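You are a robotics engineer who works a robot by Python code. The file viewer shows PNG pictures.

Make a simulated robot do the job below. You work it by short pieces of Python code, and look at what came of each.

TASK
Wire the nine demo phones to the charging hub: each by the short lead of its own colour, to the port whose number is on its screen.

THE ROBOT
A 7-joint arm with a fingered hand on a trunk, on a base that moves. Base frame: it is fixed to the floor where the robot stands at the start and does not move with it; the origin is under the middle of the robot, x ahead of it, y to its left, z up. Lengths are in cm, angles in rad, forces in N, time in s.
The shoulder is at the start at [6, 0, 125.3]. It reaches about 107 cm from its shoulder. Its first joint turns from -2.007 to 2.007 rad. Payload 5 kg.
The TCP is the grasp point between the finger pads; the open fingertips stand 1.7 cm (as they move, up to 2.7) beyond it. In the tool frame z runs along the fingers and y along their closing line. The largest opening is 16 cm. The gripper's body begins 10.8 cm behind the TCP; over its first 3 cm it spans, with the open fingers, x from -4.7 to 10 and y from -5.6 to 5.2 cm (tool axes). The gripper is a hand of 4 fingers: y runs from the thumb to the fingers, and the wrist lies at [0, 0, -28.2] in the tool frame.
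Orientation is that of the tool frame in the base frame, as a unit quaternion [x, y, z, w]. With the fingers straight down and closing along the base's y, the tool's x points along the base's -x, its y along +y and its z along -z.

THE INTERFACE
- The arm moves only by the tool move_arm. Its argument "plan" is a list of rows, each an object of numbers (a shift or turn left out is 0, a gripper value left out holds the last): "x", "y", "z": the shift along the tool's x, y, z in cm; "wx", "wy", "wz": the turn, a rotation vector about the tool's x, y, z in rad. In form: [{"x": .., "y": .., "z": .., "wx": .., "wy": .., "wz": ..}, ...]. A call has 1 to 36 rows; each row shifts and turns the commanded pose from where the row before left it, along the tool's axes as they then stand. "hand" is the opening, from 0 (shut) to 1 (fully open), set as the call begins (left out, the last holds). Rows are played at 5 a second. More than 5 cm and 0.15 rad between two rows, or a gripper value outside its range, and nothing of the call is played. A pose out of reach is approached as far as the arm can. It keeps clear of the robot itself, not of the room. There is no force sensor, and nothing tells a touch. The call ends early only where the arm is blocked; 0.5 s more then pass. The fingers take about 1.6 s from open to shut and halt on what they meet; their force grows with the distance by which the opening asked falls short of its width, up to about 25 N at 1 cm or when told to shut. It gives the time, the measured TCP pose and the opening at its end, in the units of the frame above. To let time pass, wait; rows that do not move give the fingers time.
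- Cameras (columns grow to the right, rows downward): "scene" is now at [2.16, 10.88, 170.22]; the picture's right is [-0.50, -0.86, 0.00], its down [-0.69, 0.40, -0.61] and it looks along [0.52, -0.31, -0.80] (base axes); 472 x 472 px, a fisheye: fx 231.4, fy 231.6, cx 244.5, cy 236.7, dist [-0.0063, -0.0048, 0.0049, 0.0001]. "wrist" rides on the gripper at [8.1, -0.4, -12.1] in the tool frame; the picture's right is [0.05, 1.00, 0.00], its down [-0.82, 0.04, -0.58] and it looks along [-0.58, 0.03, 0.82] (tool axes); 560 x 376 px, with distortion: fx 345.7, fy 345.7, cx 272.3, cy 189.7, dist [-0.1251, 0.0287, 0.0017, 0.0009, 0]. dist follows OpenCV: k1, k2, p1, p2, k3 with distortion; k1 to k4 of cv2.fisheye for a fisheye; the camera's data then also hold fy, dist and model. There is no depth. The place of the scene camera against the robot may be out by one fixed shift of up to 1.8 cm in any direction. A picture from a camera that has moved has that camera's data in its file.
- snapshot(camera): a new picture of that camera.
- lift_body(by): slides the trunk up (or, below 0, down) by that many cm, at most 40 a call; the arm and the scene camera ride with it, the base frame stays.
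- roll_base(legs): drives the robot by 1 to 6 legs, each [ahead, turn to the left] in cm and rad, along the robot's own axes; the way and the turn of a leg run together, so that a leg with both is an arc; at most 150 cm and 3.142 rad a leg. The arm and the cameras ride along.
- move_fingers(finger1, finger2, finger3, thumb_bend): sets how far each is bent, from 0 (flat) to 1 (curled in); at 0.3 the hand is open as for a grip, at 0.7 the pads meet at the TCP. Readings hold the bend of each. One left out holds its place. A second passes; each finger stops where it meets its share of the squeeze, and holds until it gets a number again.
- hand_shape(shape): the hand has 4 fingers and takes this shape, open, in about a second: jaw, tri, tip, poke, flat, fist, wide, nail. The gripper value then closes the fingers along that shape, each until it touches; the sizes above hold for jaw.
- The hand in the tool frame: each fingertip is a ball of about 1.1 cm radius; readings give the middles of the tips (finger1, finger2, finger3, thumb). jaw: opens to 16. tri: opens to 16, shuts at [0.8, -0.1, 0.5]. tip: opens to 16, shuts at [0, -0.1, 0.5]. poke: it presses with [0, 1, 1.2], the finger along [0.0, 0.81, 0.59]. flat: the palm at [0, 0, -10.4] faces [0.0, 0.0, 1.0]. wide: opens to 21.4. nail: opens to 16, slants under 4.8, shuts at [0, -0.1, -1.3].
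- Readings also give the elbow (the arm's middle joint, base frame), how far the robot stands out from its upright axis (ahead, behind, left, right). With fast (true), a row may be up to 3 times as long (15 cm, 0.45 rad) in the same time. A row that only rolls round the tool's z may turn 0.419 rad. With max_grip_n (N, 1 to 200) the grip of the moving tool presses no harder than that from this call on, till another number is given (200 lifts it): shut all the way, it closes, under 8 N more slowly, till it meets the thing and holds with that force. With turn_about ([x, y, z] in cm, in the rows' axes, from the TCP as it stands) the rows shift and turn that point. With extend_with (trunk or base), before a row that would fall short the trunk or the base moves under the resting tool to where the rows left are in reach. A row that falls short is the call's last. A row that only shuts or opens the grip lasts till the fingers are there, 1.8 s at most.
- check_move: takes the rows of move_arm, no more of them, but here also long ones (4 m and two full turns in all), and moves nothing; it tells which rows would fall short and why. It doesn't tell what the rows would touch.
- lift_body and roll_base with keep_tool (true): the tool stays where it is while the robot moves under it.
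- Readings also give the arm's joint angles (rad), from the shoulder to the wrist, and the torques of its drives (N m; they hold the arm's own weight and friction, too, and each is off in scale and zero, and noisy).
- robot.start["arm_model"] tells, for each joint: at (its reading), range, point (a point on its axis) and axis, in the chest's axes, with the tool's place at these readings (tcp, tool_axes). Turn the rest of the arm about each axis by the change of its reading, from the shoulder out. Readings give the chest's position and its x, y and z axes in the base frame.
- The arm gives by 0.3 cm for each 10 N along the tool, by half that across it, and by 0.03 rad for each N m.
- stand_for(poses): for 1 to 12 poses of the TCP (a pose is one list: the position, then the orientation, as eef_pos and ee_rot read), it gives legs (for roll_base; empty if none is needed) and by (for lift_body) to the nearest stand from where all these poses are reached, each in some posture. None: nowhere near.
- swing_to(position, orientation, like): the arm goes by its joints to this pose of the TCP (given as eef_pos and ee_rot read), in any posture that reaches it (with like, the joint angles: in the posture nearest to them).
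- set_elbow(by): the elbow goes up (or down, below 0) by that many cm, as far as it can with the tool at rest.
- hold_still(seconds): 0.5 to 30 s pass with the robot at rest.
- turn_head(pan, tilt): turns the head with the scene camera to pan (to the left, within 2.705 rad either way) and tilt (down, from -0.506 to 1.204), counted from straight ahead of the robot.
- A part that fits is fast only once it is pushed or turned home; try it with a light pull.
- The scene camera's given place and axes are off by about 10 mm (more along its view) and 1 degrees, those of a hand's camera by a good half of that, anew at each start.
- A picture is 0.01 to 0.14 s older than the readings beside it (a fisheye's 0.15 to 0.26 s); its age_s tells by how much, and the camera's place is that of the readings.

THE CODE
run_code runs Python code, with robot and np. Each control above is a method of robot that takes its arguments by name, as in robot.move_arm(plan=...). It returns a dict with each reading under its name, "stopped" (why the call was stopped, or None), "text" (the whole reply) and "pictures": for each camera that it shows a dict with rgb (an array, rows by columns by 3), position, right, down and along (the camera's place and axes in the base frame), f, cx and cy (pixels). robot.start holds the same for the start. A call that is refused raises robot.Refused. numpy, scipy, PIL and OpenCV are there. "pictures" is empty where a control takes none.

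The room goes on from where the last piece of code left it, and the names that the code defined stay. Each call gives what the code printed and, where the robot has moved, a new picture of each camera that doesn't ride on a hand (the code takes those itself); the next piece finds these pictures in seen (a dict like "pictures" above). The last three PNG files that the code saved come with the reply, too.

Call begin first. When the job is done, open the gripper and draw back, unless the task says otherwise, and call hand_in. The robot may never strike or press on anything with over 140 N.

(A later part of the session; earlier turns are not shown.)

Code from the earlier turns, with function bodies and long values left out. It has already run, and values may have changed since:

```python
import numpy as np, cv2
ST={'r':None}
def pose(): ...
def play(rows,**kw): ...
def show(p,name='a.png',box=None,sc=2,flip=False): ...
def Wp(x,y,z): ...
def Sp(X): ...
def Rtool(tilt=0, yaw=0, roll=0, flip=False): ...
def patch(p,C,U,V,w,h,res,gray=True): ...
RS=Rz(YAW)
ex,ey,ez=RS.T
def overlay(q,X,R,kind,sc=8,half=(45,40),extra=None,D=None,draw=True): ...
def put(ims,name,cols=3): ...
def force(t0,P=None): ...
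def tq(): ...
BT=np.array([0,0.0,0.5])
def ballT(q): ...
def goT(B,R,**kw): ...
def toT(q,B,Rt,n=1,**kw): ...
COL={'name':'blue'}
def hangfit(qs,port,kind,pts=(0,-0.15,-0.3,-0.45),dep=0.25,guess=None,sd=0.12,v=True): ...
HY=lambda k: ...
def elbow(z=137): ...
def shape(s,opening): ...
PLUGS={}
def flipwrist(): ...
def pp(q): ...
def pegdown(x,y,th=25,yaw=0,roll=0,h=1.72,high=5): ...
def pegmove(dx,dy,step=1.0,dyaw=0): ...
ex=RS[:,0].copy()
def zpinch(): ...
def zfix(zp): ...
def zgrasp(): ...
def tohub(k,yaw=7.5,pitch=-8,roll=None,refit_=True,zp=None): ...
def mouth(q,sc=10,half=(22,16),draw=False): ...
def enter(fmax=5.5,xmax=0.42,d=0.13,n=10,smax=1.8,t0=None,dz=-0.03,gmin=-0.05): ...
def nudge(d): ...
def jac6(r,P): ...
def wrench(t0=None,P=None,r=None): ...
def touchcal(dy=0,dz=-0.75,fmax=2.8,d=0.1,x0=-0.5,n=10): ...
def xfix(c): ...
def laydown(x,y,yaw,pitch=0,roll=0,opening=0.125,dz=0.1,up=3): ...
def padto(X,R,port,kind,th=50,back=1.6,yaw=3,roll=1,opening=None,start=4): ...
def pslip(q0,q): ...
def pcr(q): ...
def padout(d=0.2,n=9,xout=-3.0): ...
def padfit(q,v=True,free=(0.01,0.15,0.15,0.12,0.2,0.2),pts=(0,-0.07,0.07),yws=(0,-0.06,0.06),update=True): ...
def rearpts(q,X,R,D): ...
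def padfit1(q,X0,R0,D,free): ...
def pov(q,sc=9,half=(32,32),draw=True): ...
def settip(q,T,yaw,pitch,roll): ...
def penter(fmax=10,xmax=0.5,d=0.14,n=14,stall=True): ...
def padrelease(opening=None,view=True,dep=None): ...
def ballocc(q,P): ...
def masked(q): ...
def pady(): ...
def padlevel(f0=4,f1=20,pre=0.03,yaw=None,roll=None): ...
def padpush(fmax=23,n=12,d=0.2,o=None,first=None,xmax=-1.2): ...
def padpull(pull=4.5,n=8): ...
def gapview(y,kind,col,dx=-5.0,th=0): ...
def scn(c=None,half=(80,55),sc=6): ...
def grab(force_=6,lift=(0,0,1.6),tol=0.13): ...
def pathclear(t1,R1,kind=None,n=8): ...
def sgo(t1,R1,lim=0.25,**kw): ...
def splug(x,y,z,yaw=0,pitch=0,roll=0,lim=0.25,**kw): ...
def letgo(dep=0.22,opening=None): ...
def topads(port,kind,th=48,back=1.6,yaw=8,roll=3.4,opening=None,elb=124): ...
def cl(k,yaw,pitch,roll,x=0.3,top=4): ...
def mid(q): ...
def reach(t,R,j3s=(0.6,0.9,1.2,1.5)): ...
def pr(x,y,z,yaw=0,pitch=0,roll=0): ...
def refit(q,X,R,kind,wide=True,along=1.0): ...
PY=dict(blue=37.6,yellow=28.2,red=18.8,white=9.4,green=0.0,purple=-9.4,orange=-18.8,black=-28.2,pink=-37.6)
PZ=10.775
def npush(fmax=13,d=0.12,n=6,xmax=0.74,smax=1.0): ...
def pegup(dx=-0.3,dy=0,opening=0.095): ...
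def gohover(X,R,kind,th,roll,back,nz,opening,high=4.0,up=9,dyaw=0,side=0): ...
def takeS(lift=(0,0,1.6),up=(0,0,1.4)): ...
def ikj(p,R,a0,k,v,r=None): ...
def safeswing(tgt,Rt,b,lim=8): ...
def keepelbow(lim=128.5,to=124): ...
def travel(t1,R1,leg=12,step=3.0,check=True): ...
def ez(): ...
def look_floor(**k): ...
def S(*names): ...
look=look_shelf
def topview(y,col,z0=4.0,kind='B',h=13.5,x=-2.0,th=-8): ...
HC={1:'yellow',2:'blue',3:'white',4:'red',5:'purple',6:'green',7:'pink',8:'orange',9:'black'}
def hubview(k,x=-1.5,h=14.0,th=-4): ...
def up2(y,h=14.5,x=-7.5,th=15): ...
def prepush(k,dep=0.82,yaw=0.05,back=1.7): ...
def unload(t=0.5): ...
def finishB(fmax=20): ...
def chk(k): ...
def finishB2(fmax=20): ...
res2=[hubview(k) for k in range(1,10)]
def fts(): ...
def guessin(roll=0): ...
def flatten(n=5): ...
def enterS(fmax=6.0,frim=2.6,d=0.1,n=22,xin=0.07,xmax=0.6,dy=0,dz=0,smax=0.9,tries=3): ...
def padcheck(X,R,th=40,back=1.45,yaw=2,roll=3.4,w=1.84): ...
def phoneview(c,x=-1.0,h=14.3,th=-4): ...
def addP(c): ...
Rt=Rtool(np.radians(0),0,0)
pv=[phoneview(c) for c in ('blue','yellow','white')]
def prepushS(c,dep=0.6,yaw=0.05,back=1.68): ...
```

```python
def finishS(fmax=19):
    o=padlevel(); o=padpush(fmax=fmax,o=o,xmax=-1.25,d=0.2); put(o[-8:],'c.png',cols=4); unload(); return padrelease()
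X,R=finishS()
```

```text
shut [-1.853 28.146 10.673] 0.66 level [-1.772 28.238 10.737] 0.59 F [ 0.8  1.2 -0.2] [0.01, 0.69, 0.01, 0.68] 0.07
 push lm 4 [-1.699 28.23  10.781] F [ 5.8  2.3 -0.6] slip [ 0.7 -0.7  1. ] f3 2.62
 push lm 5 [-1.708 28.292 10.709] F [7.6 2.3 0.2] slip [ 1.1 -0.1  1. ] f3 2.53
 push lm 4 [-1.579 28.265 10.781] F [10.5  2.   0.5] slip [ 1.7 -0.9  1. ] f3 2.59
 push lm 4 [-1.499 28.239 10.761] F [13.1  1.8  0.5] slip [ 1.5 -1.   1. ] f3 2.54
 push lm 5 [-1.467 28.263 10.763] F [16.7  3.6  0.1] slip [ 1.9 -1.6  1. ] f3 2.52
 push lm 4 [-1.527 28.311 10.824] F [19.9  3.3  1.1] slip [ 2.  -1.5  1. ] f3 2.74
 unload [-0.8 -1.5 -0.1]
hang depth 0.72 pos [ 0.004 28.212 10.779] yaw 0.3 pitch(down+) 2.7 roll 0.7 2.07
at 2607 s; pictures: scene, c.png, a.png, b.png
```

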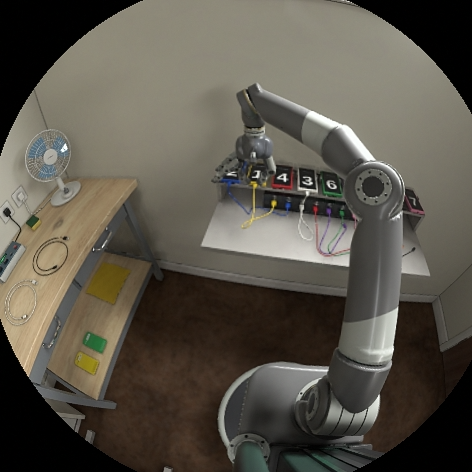

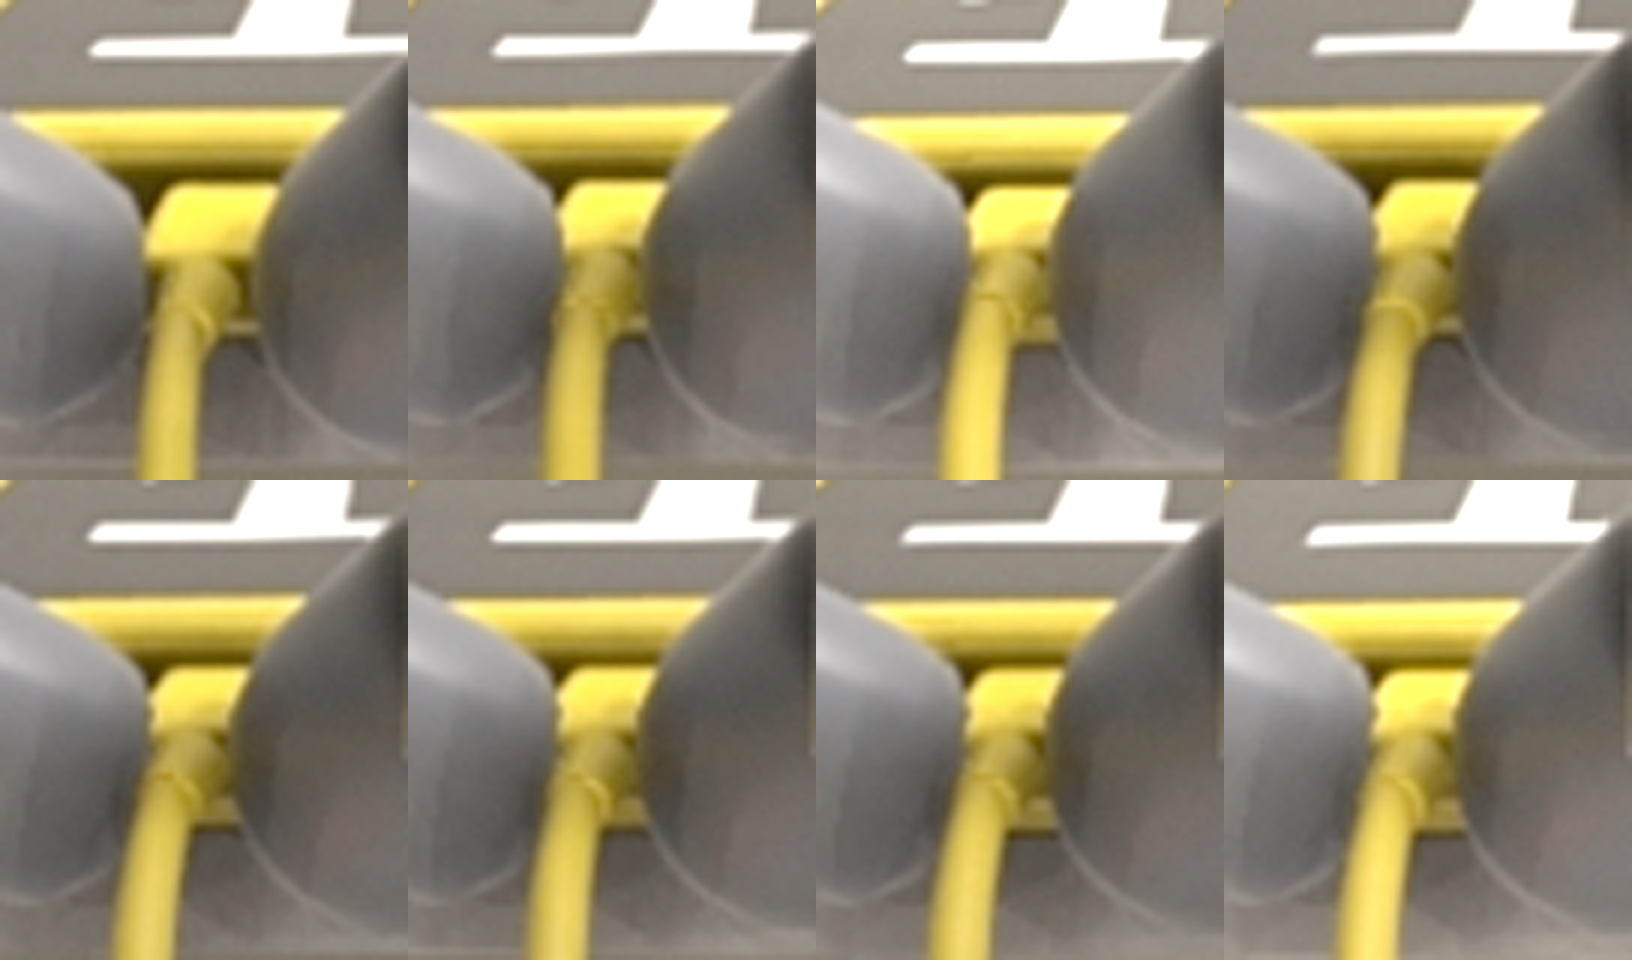

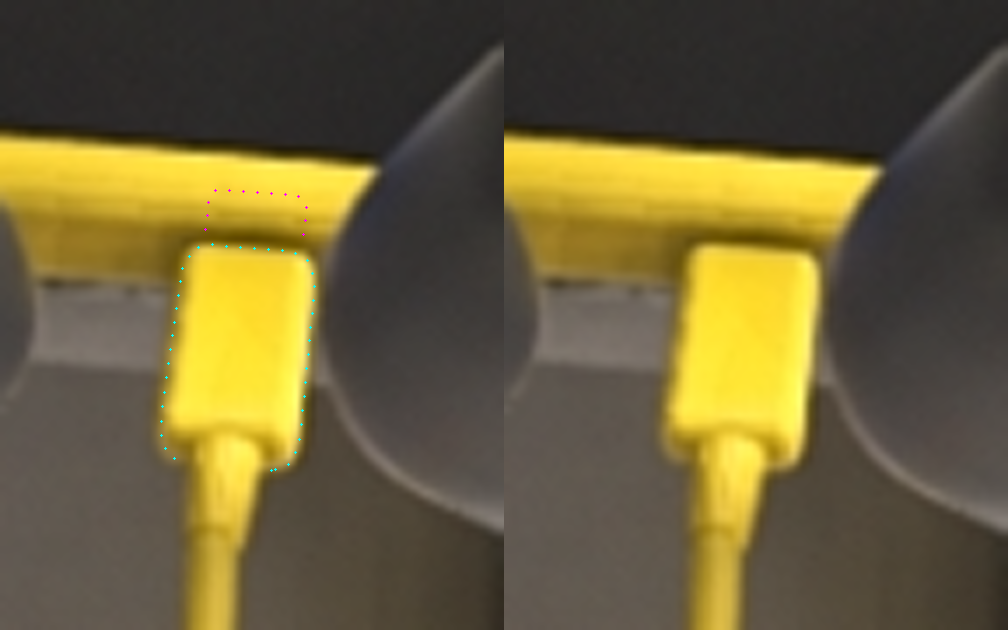

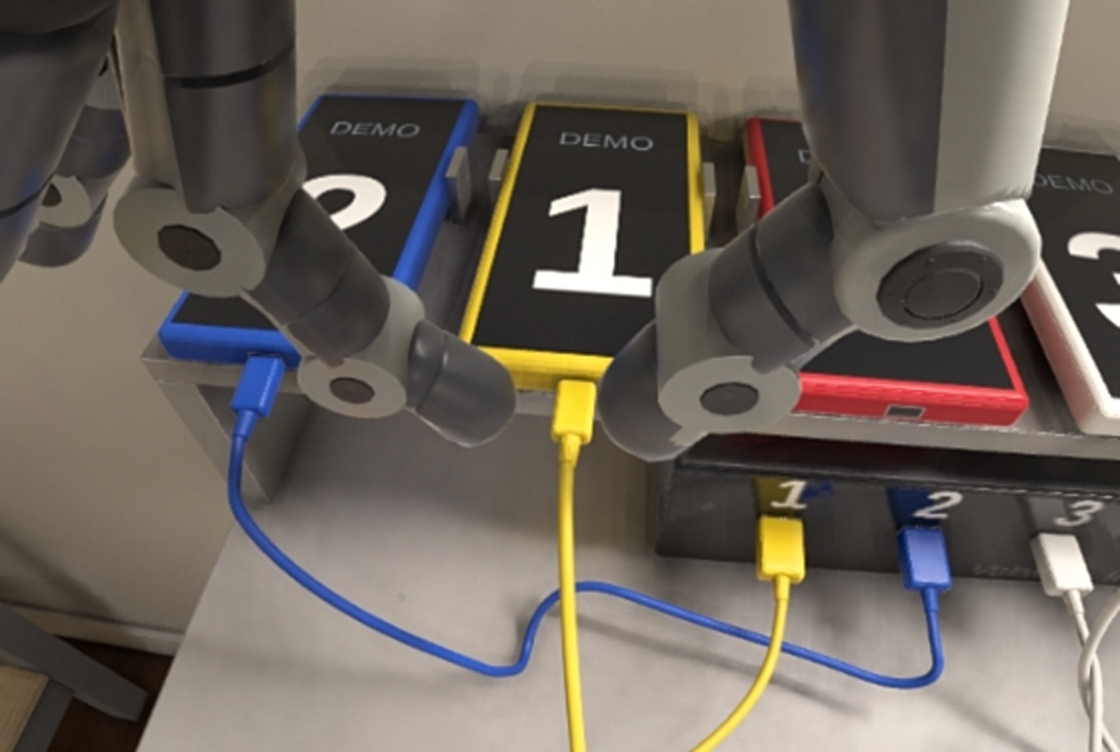

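```python
prepushS('blue',0.63,0.11)
```

```text
hang depth 0.63 pos [-0.085 37.554 10.767] yaw 4.4 pitch(down+) -3.3 roll -0.0 1.53
[(0.24, 'f2tip', 'Pblue'), (0.55, 'thtip', 'Pblue'), (0.55, 'thtip', 'phones'), (0.66, 'f2tip', 'Pbluer')]
pads at [-1.752 37.532 10.675] err [-0.01 -0.11 -0.01] lm 0 F [-1.1  0.1  0. ] [0.143, 0.778, 1.18, 1.581, -1.787, 1.215, -0.459]
at 2615 s; pictures: scene, a.png, b.png
```

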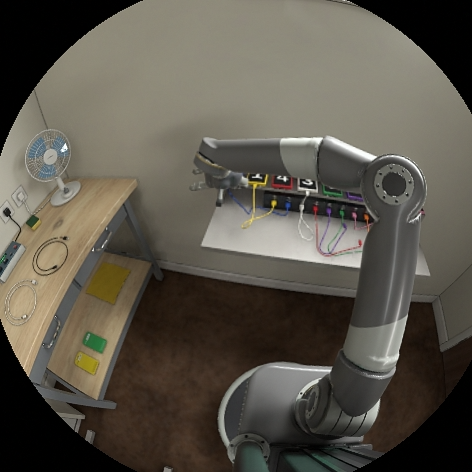

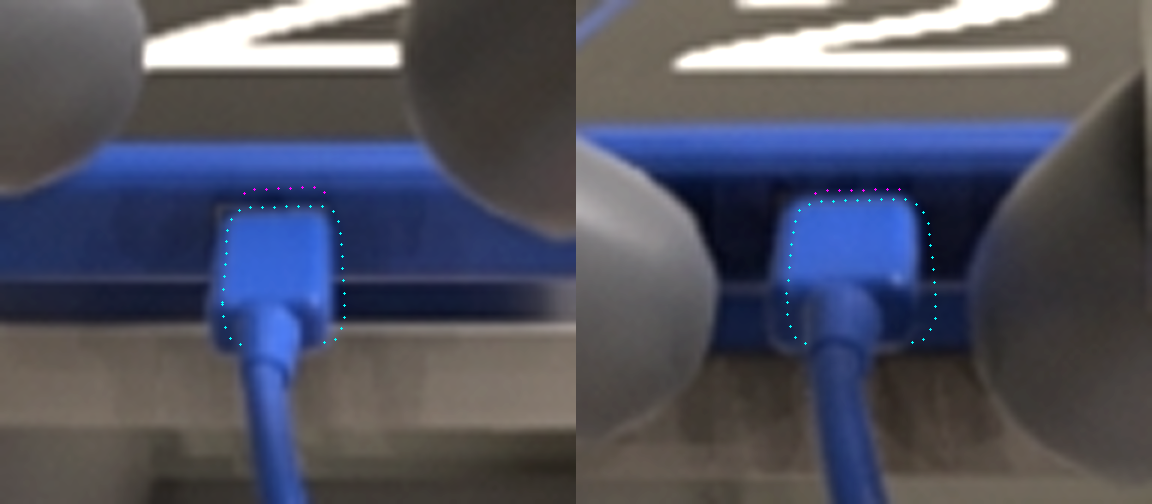

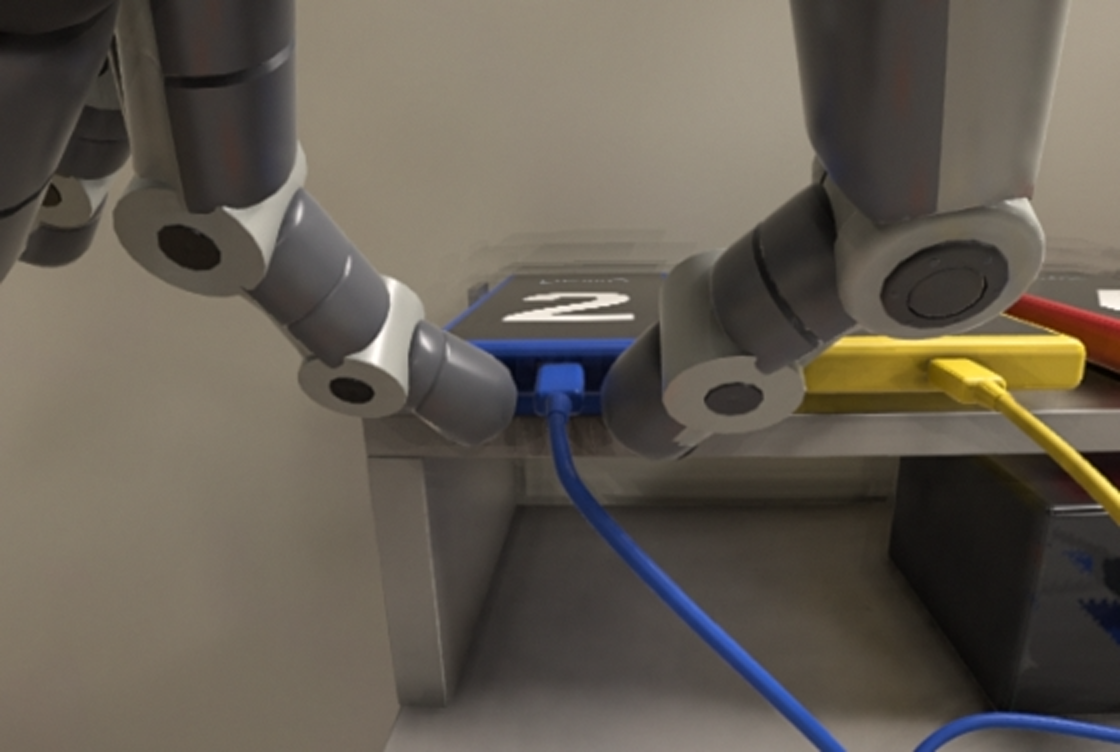

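```python
ST['G']['port']=(PY['blue']+0.11,PZ)
o=padlevel(); o=padpush(fmax=18,o=o,xmax=-1.25,d=0.2); put(o[-8:],'c.png',cols=4); unload(); ST['G']['port']=(PY['blue'],PZ); padrelease(view=False)
goT(Wp(-4.5,PY['blue']-0.5,14.5),Rtool(np.radians(12),0,0)); q=look(); X,R=hangfit([q],(PY['blue'],PZ),'S',pts=(0,),dep=0.68,sd=0.3); put([overlay(q,X,R,'S',8,(36,40),draw=d) for d in (1,0)],'a.png'); show(q,'b.png',flip=True)
```

```text
shut [-1.777 37.543 10.653] 0.72 level [-1.688 37.693 10.701] 0.67 F [1.8 2.2 1.3] [0.0, 0.69, 0.02, 0.68] 0.12
 push lm 0 [-1.554 37.732 10.723] F [6.2 5.1 1.1] slip [ 0.5 -0.1  1. ] f3 8.0
 push lm 0 [-1.529 37.747 10.721] F [8.2 5.4 1.3] slip [ 0.5 -0.2  1. ] f3 8.0
 push lm 0 [-1.477 37.827 10.786] F [13.5  7.2  1.1] slip [ 1.4 -0.7  0.9] f3 8.09
 push lm 0 [-1.478 37.923 10.858] F [16.4  6.4  1.4] slip [ 1.3 -0.8  0.9] f3 8.2
 push lm 0 [-1.473 37.844 10.852] F [17.1  5.2  1.8] slip [ 1.  -1.   0.9] f3 8.14
 push lm 0 [-1.242 37.783 10.716] F [19.4  6.   0.7] slip [ 1.  -1.1  0.9] f3 7.96
 unload [ 0.3 -1.6 -0.7]
hang depth 0.70 pos [-0.018 37.608 10.771] yaw 0.2 pitch(down+) -1.7 roll -0.1 2.95
at 2629 s; pictures: scene, c.png, a.png, b.png
```

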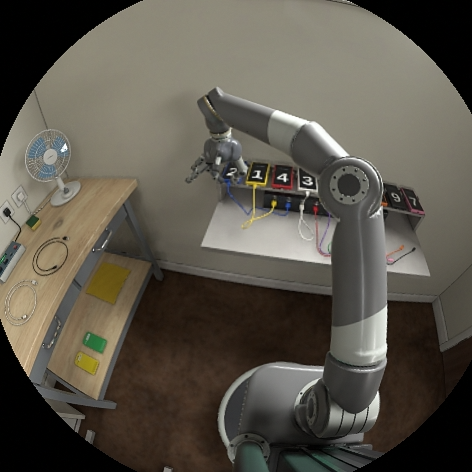

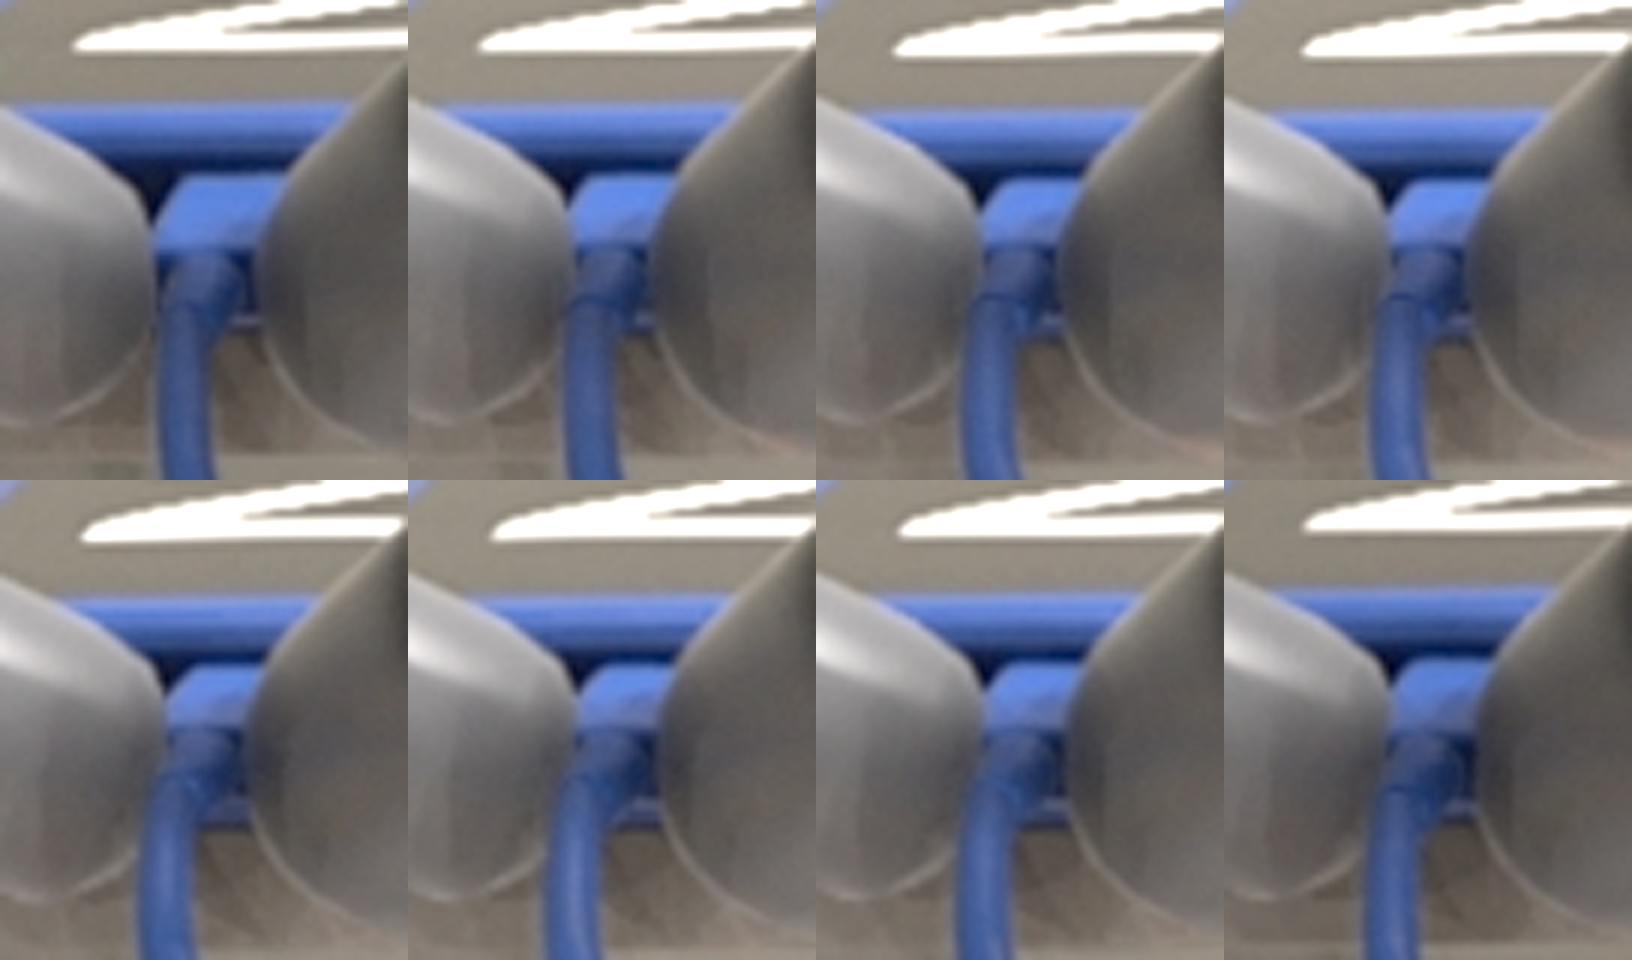

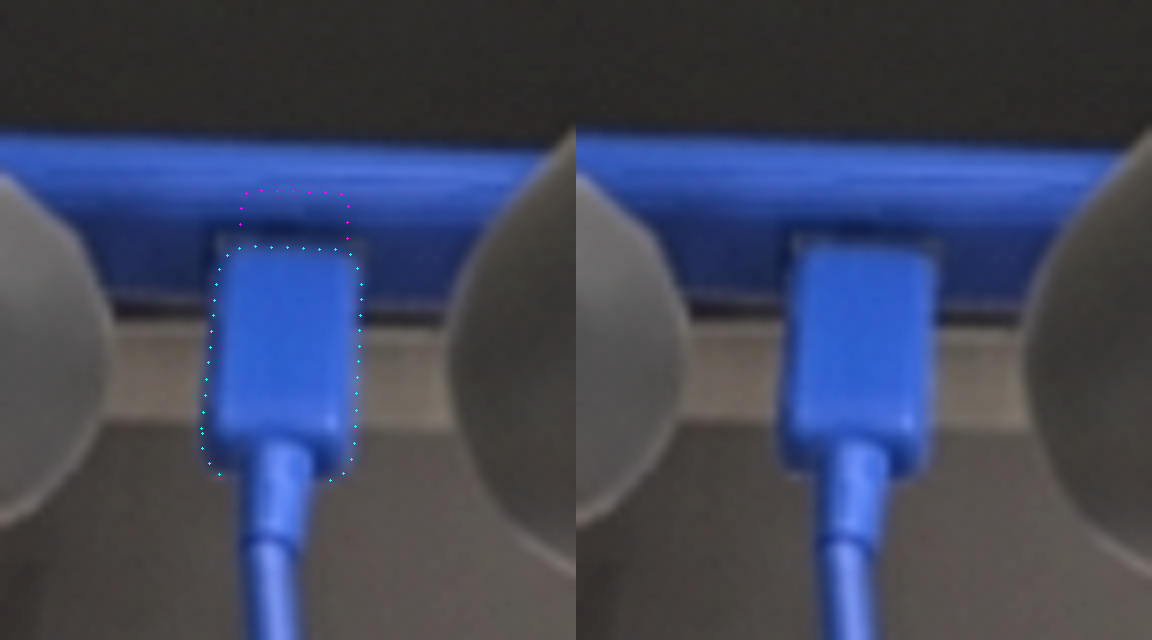

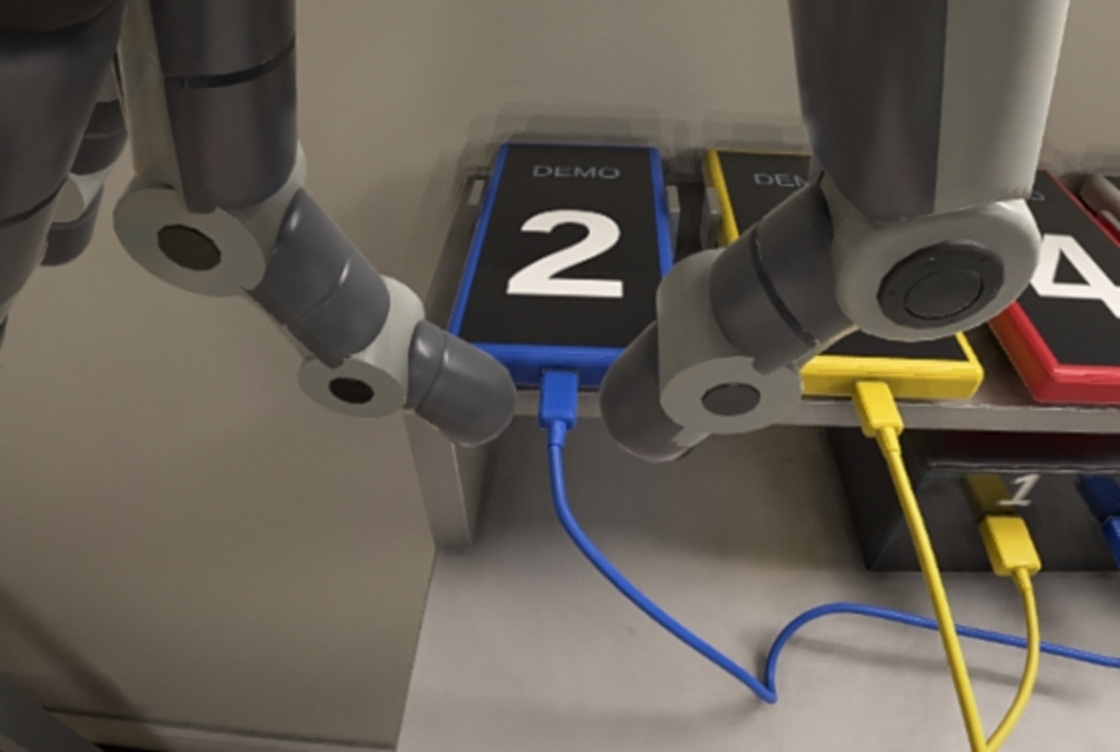

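```python
addP('blue'); addP('white'); up2(HY(1),h=15.5); shape('tip',0.3)
r3=[hubview(k) for k in range(1,5)]
put([r[0] for r in res2[:4]]+[r[0] for r in r3],'a.png',cols=4); show(r3[1][1],'b.png',flip=True)
```

```text
goto err [ 0.33 -0.38  0.04] 0.008
hang depth 0.84 pos [-0.067 20.803  4.02 ] yaw -1.8 pitch(down+) 6.8 roll 0.5 4.78
hang depth 0.78 pos [-0.128 15.589  4.038] yaw 0.3 pitch(down+) 9.7 roll 0.5 5.11
hang depth 0.96 pos [ 0.048 10.407  4.002] yaw -0.1 pitch(down+) 0.3 roll 0.2 6.92
hang depth 0.88 pos [-0.027  5.207  4.026] yaw 0.2 pitch(down+) 11.4 roll 1.1 4.7
at 2637 s; pictures: scene, a.png, b.png
```

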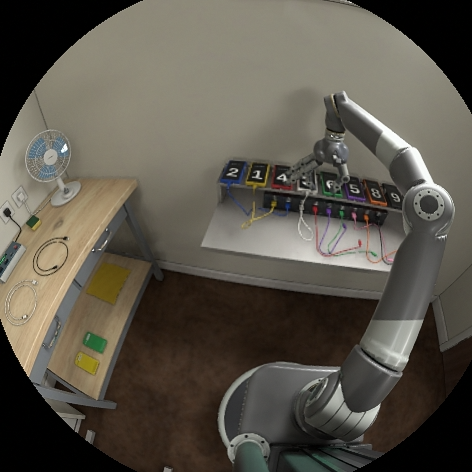

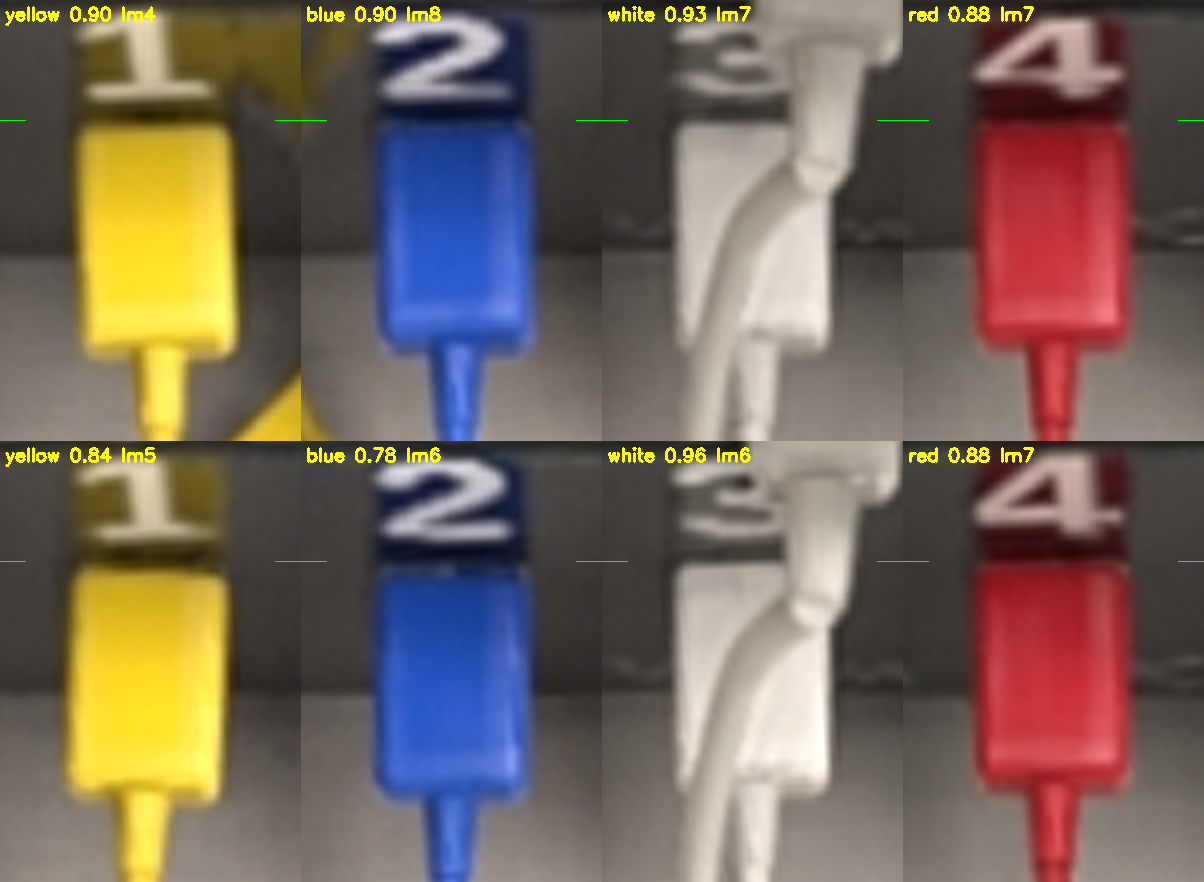

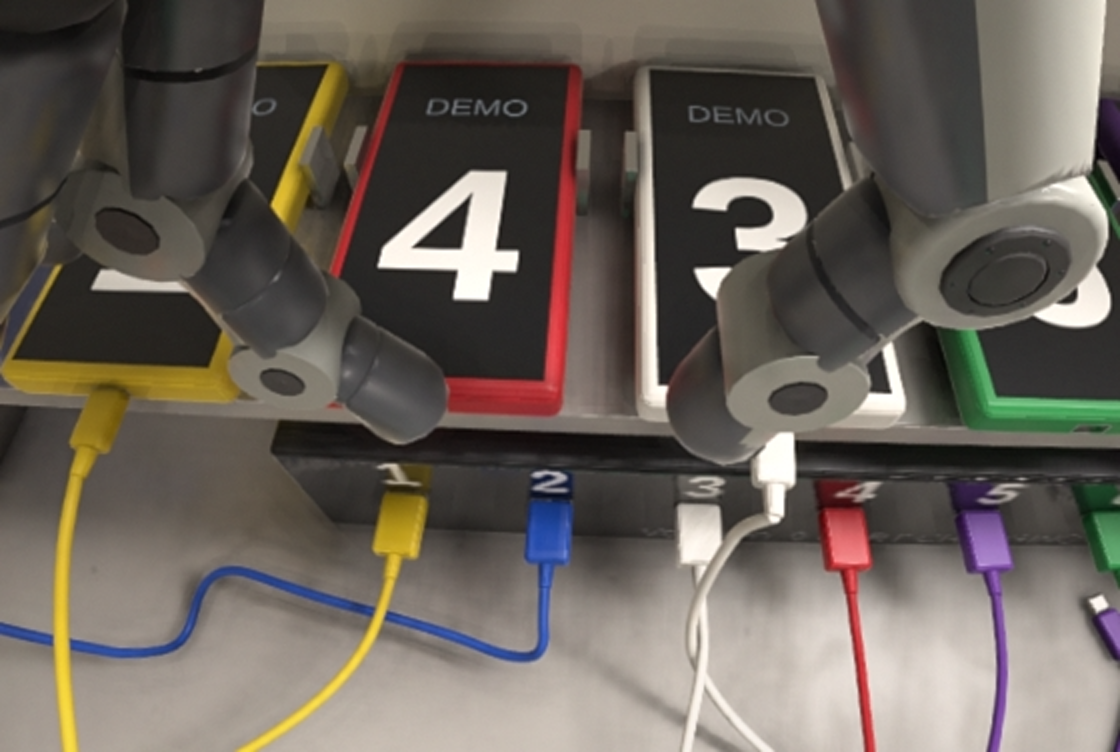

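```python
for k in (1,2): chk(k)
prepush(1,0.85,-0.03)
```

```text
1 a [(5.46, 'f2tip', 'Pyellowr'), (5.55, 'f2', 'Pyellowr')]
1 b [(4.15, 'f3', 'Pbluer'), (4.35, 'f3', 'Pyellowr')]
1 c [(2.94, 'f3', 'Pyellowr'), (3.43, 'f3', 'Pbluer')]
1 d [(0.2, 'f3', 'Pyellowr'), (0.99, 'f3', 'Pyellow')]
1 rel [(3.14, 'f2', 'Pyellowr'), (3.14, 'f2tip', 'Pyellowr')]
1 view [(2.41, 'f2', 'Pyellowr'), (2.44, 'f2tip', 'Pyellowr')]
2 a [(4.31, 'thtip', 'Pwhiter'), (4.54, 'f3', 'Pyellowr')]
2 b [(2.0, 'f3', 'Pyellowr'), (3.0, 'f3', 'Pyellow')]
2 c [(0.42, 'f3', 'Pyellowr'), (1.52, 'f3', 'Pyellow')]
2 d [(0.95, 'f3', 'Pyellow'), (1.09, 'f3', 'Pyellowr')]
2 rel [(0.71, 'f3', 'Pyellowr'), (1.62, 'f3', 'Pyellow')]
2 view [(0.36, 'f3', 'Pyellowr'), (0.43, 'f3', 'Pyellow')]
hang depth 0.86 pos [-0.045 20.816  4.009] yaw -3.1 pitch(down+) -2.8 roll -0.3 3.21
[(0.17, 'thtip', 'H1'), (0.23, 'th', 'H2'), (0.23, 'thtip', 'H2'), (0.38, 'f3', 'Pyellowr')]
pads at [-1.708 20.844  3.939] err [-0.03  0.07 -0.01] lm 4 F [-1.3 -0.9  1.9] [0.667, 0.977, 1.436, 2.011, -2.26, 1.203, -0.33]
at 2646 s; pictures: scene, a.png, b.png
```

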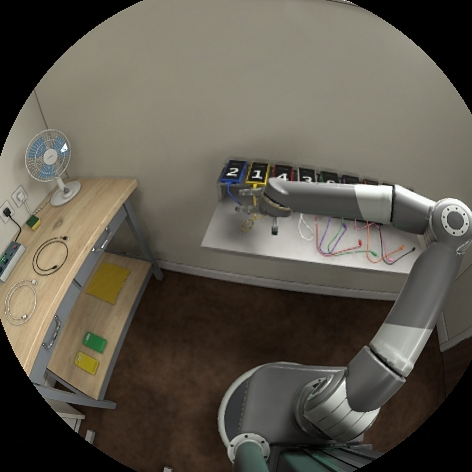

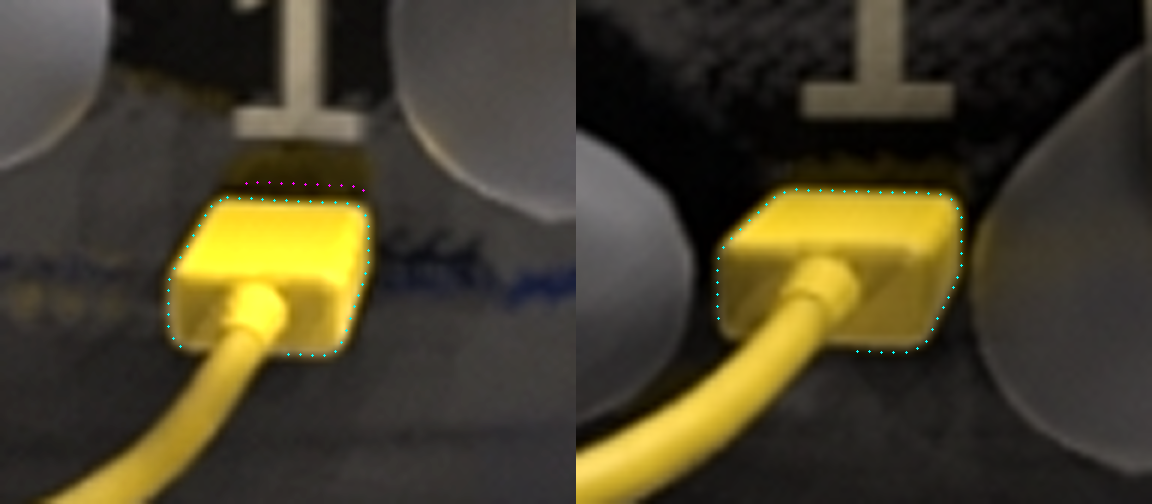

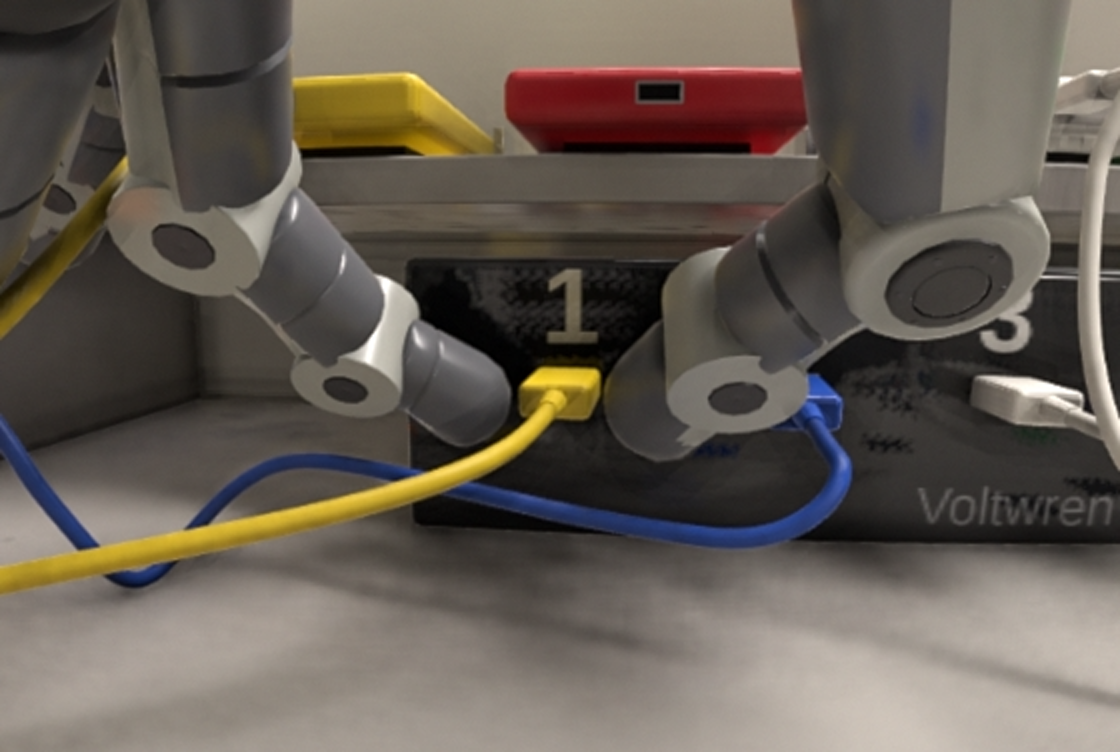

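```python
o=padlevel(); o=padpush(fmax=19,o=o,xmax=-1.42,d=0.22); unload(); padrelease(view=False); q=look(); show(q,'a.png',flip=True)
goT(Wp(-6.8,HY(1),8.8),Rtool(np.radians(40),np.radians(2.5),np.radians(1.5))); goT(Wp(-7.8,HY(1),12.5),Rtool(np.radians(28),np.radians(3),np.radians(3))); q=look(); show(q,'b.png',flip=True)
```

```text
shut [-1.705 20.843  3.925] 1.16 level [-1.69  20.791  4.036] 0.95 F [0.5 0.7 0.9] [0.03, 0.68, 0.02, 0.67] 0.02
 push lm 4 [-1.664 20.814  4.032] F [ 5.9  2.4 -0.8] slip [0.3 0.1 1. ] f3 1.3
 push lm 4 [-1.607 20.821  3.984] F [10.7  2.8 -1.4] slip [ 0.1 -0.3  1. ] f3 1.23
 push lm 4 [-1.562 20.823  4.004] F [12.5  2.8  0.5] slip [ 0.4 -0.3  1. ] f3 1.18
 push lm 4 [-1.545 20.816  4.02 ] F [18.5  4.5 -0.9] slip [ 0.5 -0.2  1. ] f3 1.17
 push lm 4 [-1.514 20.789  3.995] F [21.2  3.7 -0.3] slip [ 0.7 -0.2  1. ] f3 1.12
 unload [ 0.7 -0.6 -0.9]
at 2658 s; pictures: scene, a.png, b.png
```

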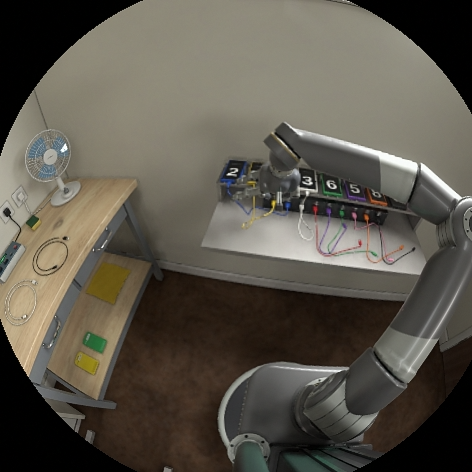

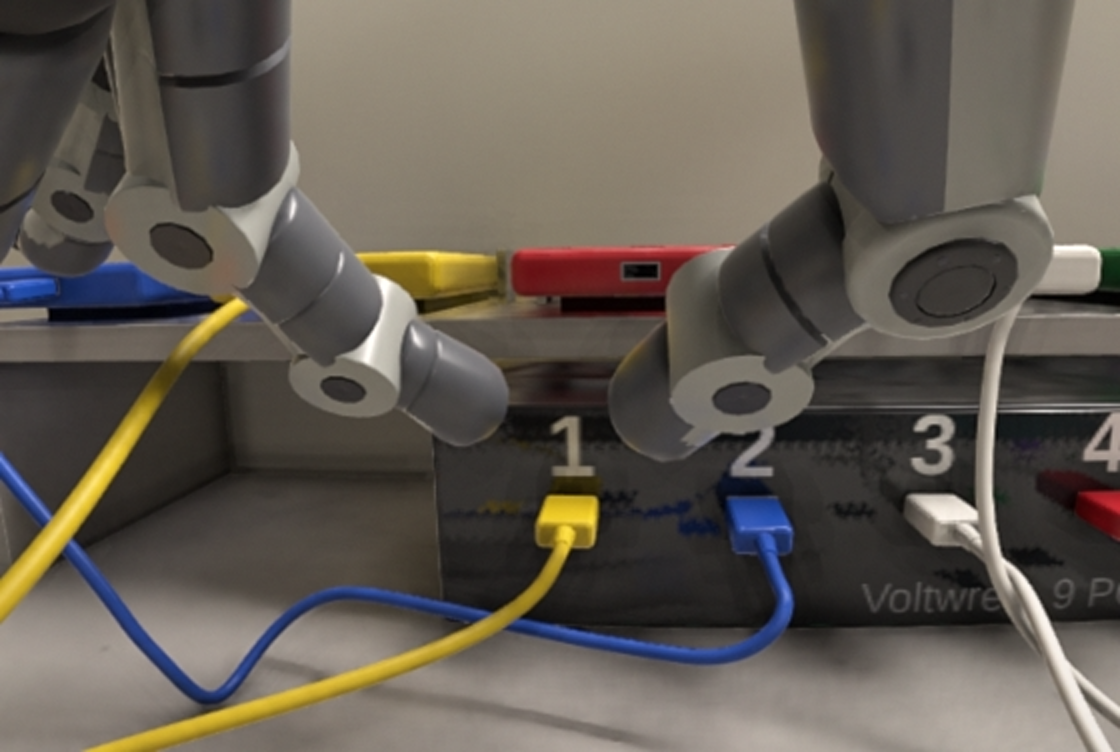

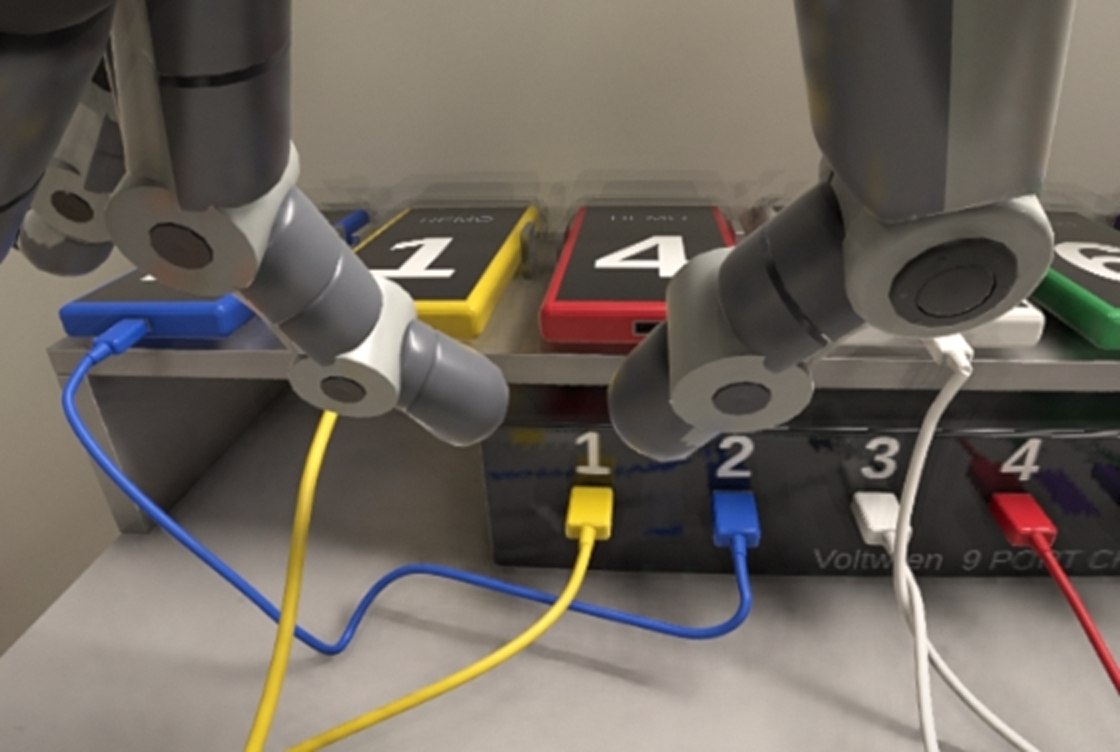

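```python
def lowpads(k,dep=0.8,yaw=0,th=46,back=1.7,x0=-9):
    COL['name']=HC[k]; y=HY(k); Rt=Rtool(np.radians(th),np.radians(3.5),np.radians(1.5)); shape('tip',0.128)
    sgo(Wp(x0,y,12.5)-Rt@BT,Rt); elbow(124); sgo(Wp(x0+0.5,y,6.5)-Rt@BT,Rt,step=2); sgo(Wp(-5.5,y,5.2)-Rt@BT,Rt,step=2); q=look()
    X,R=hangfit([q],(y,4),'B',guess=np.array([dep,yaw,-0.02,0,0,0]),dep=dep,sd=0.05)
    ST['G']=dict(kind='B',port=(y,4),back=back,th=th); ft=ST['r']['fingertips']; B=X-R[:,0]*back-Rt[:,1]*((ft[1][1]+ft[3][1])/2+0.12)
    toT(q,B+RS@np.array([-1.5,0,0.5]),Rt,n=2); q2=look(); t0=tq(); toT(q2,B,Rt,n=2); q=look(); d=(B-ballT(q)[0])@RS
    if abs(d).max()>0.12: toT(q,B-RS@d*0.3,Rt); q=look(); d=(B-ballT(q)[0])@RS
    print('pads at',Sp(ballT(q)[0]),'err',d.round(2),'lm',q['nlm'],'F',force(t0).round(1))
    put([overlay(j,X,R,'B',6,(48,42)) for j in (q2,q)],'a.png'); show(q,'b.png',flip=True)
def lowout(k,x0=-9):
    play([{}],hand=0.135,max_grip_n=200); y=HY(k); Rt=pose()[1]
    goT(Wp(-5.5,y,5.2),Rt,step=2); goT(Wp(x0+0.5,y,6.5),Rt,step=2); goT(Wp(x0,y,13.5),Rt); q=look(); show(q,'b.png',flip=True)
lowpads(2,0.8)
```

```text
hang depth 0.81 pos [-0.101 15.599  3.995] yaw -1.5 pitch(down+) -4.8 roll 0.2 2.88
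pads at [-1.854 15.733  3.92 ] err [ 0.06 -0.05 -0.07] lm 6 F [-0.4 -1.6  1. ]
at 2664 s; pictures: scene, a.png, b.png
```

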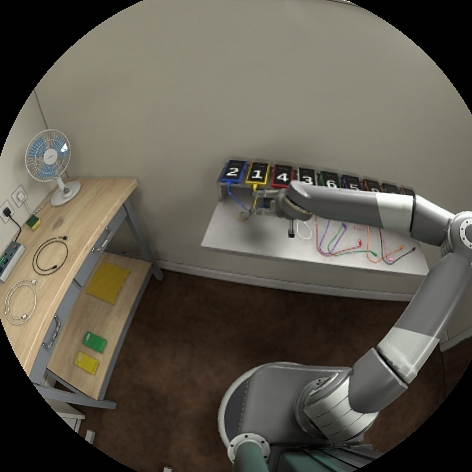

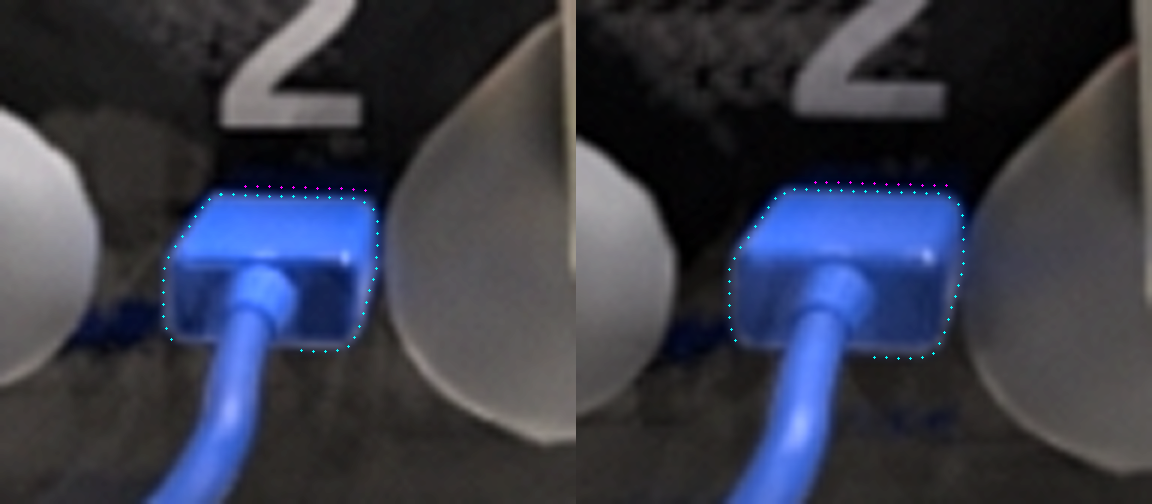

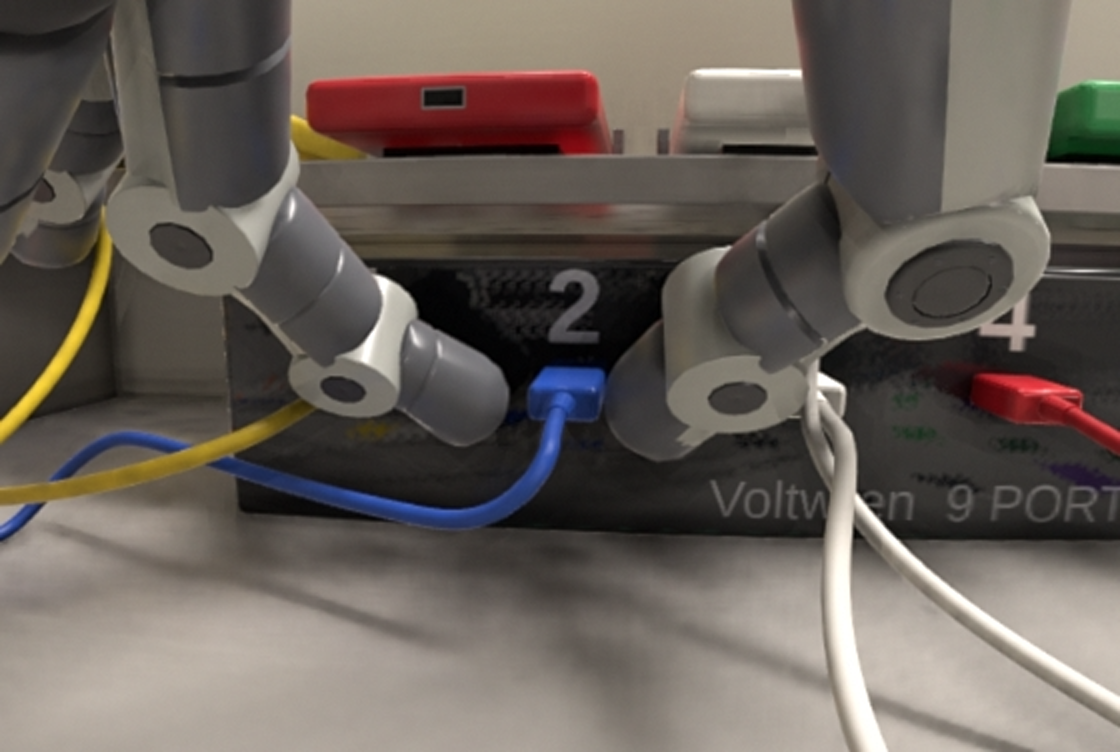

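```python
o=padlevel(); o=padpush(fmax=19,o=o,xmax=-1.42,d=0.22); unload(); lowout(2)
up2(HY(1),h=15.5); shape('tip',0.3)
r3=[hubview(k) for k in range(1,4)]
def phoneview(c,x=-4.0,h=14.6,th=6):
    Rt=Rtool(np.radians(th),0,0); B=Wp(x,PY[c]-0.6,h); travel(B-Rt@BT,Rt); q=look(); COL['name']=c
    X,R=hangfit([q],(PY[c],PZ),'S',guess=np.array([0.68,0,0,0,0,0.]),dep=0.68,sd=0.3)
    C=Wp(-1.0,PY[c],PZ+0.31); im=patch(q,C,-ey,-ex,3.0,4.4,0.01,False)[0]; im=np.clip(im*1.0*max(1,min(3,170/np.percentile(im.max(2),80))),0,255).astype(np.uint8).copy()
    cv2.line(im,(0,120),(25,120),(0,255,0),1); cv2.line(im,(275,120),(300,120),(0,255,0),1); cv2.putText(im,'%s %.2f lm%d'%(c,ST['hang'][0],q['nlm']),(5,20),0,0.6,(255,0,255),2); return im,q
pv=[phoneview(c) for c in ('yellow','white')]
put([r[0] for r in r3+pv],'a.png',cols=5); show(pv[0][1],'b.png',flip=True)
```

```text
NOT FLAT [0.0, 0.68, 0.04, 0.67]
Traceback (most recent call last):
  File "code441", line 1, in <module>
    o=padlevel(); o=padpush(fmax=19,o=o,xmax=-1.42,d=0.22); unload(); lowout(2)
  File "code425", line 5, in flatten
    print('NOT FLAT',ST['r']['bend']); raise RuntimeError('idle fingers not flat')
                                       ^^^^^^^^^^^^^^^^^^^^^^^^^^^^^^^^^^^^^^^^^^^
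RuntimeError: idle fingers not flat
at 2676 s; pictures: scene
```

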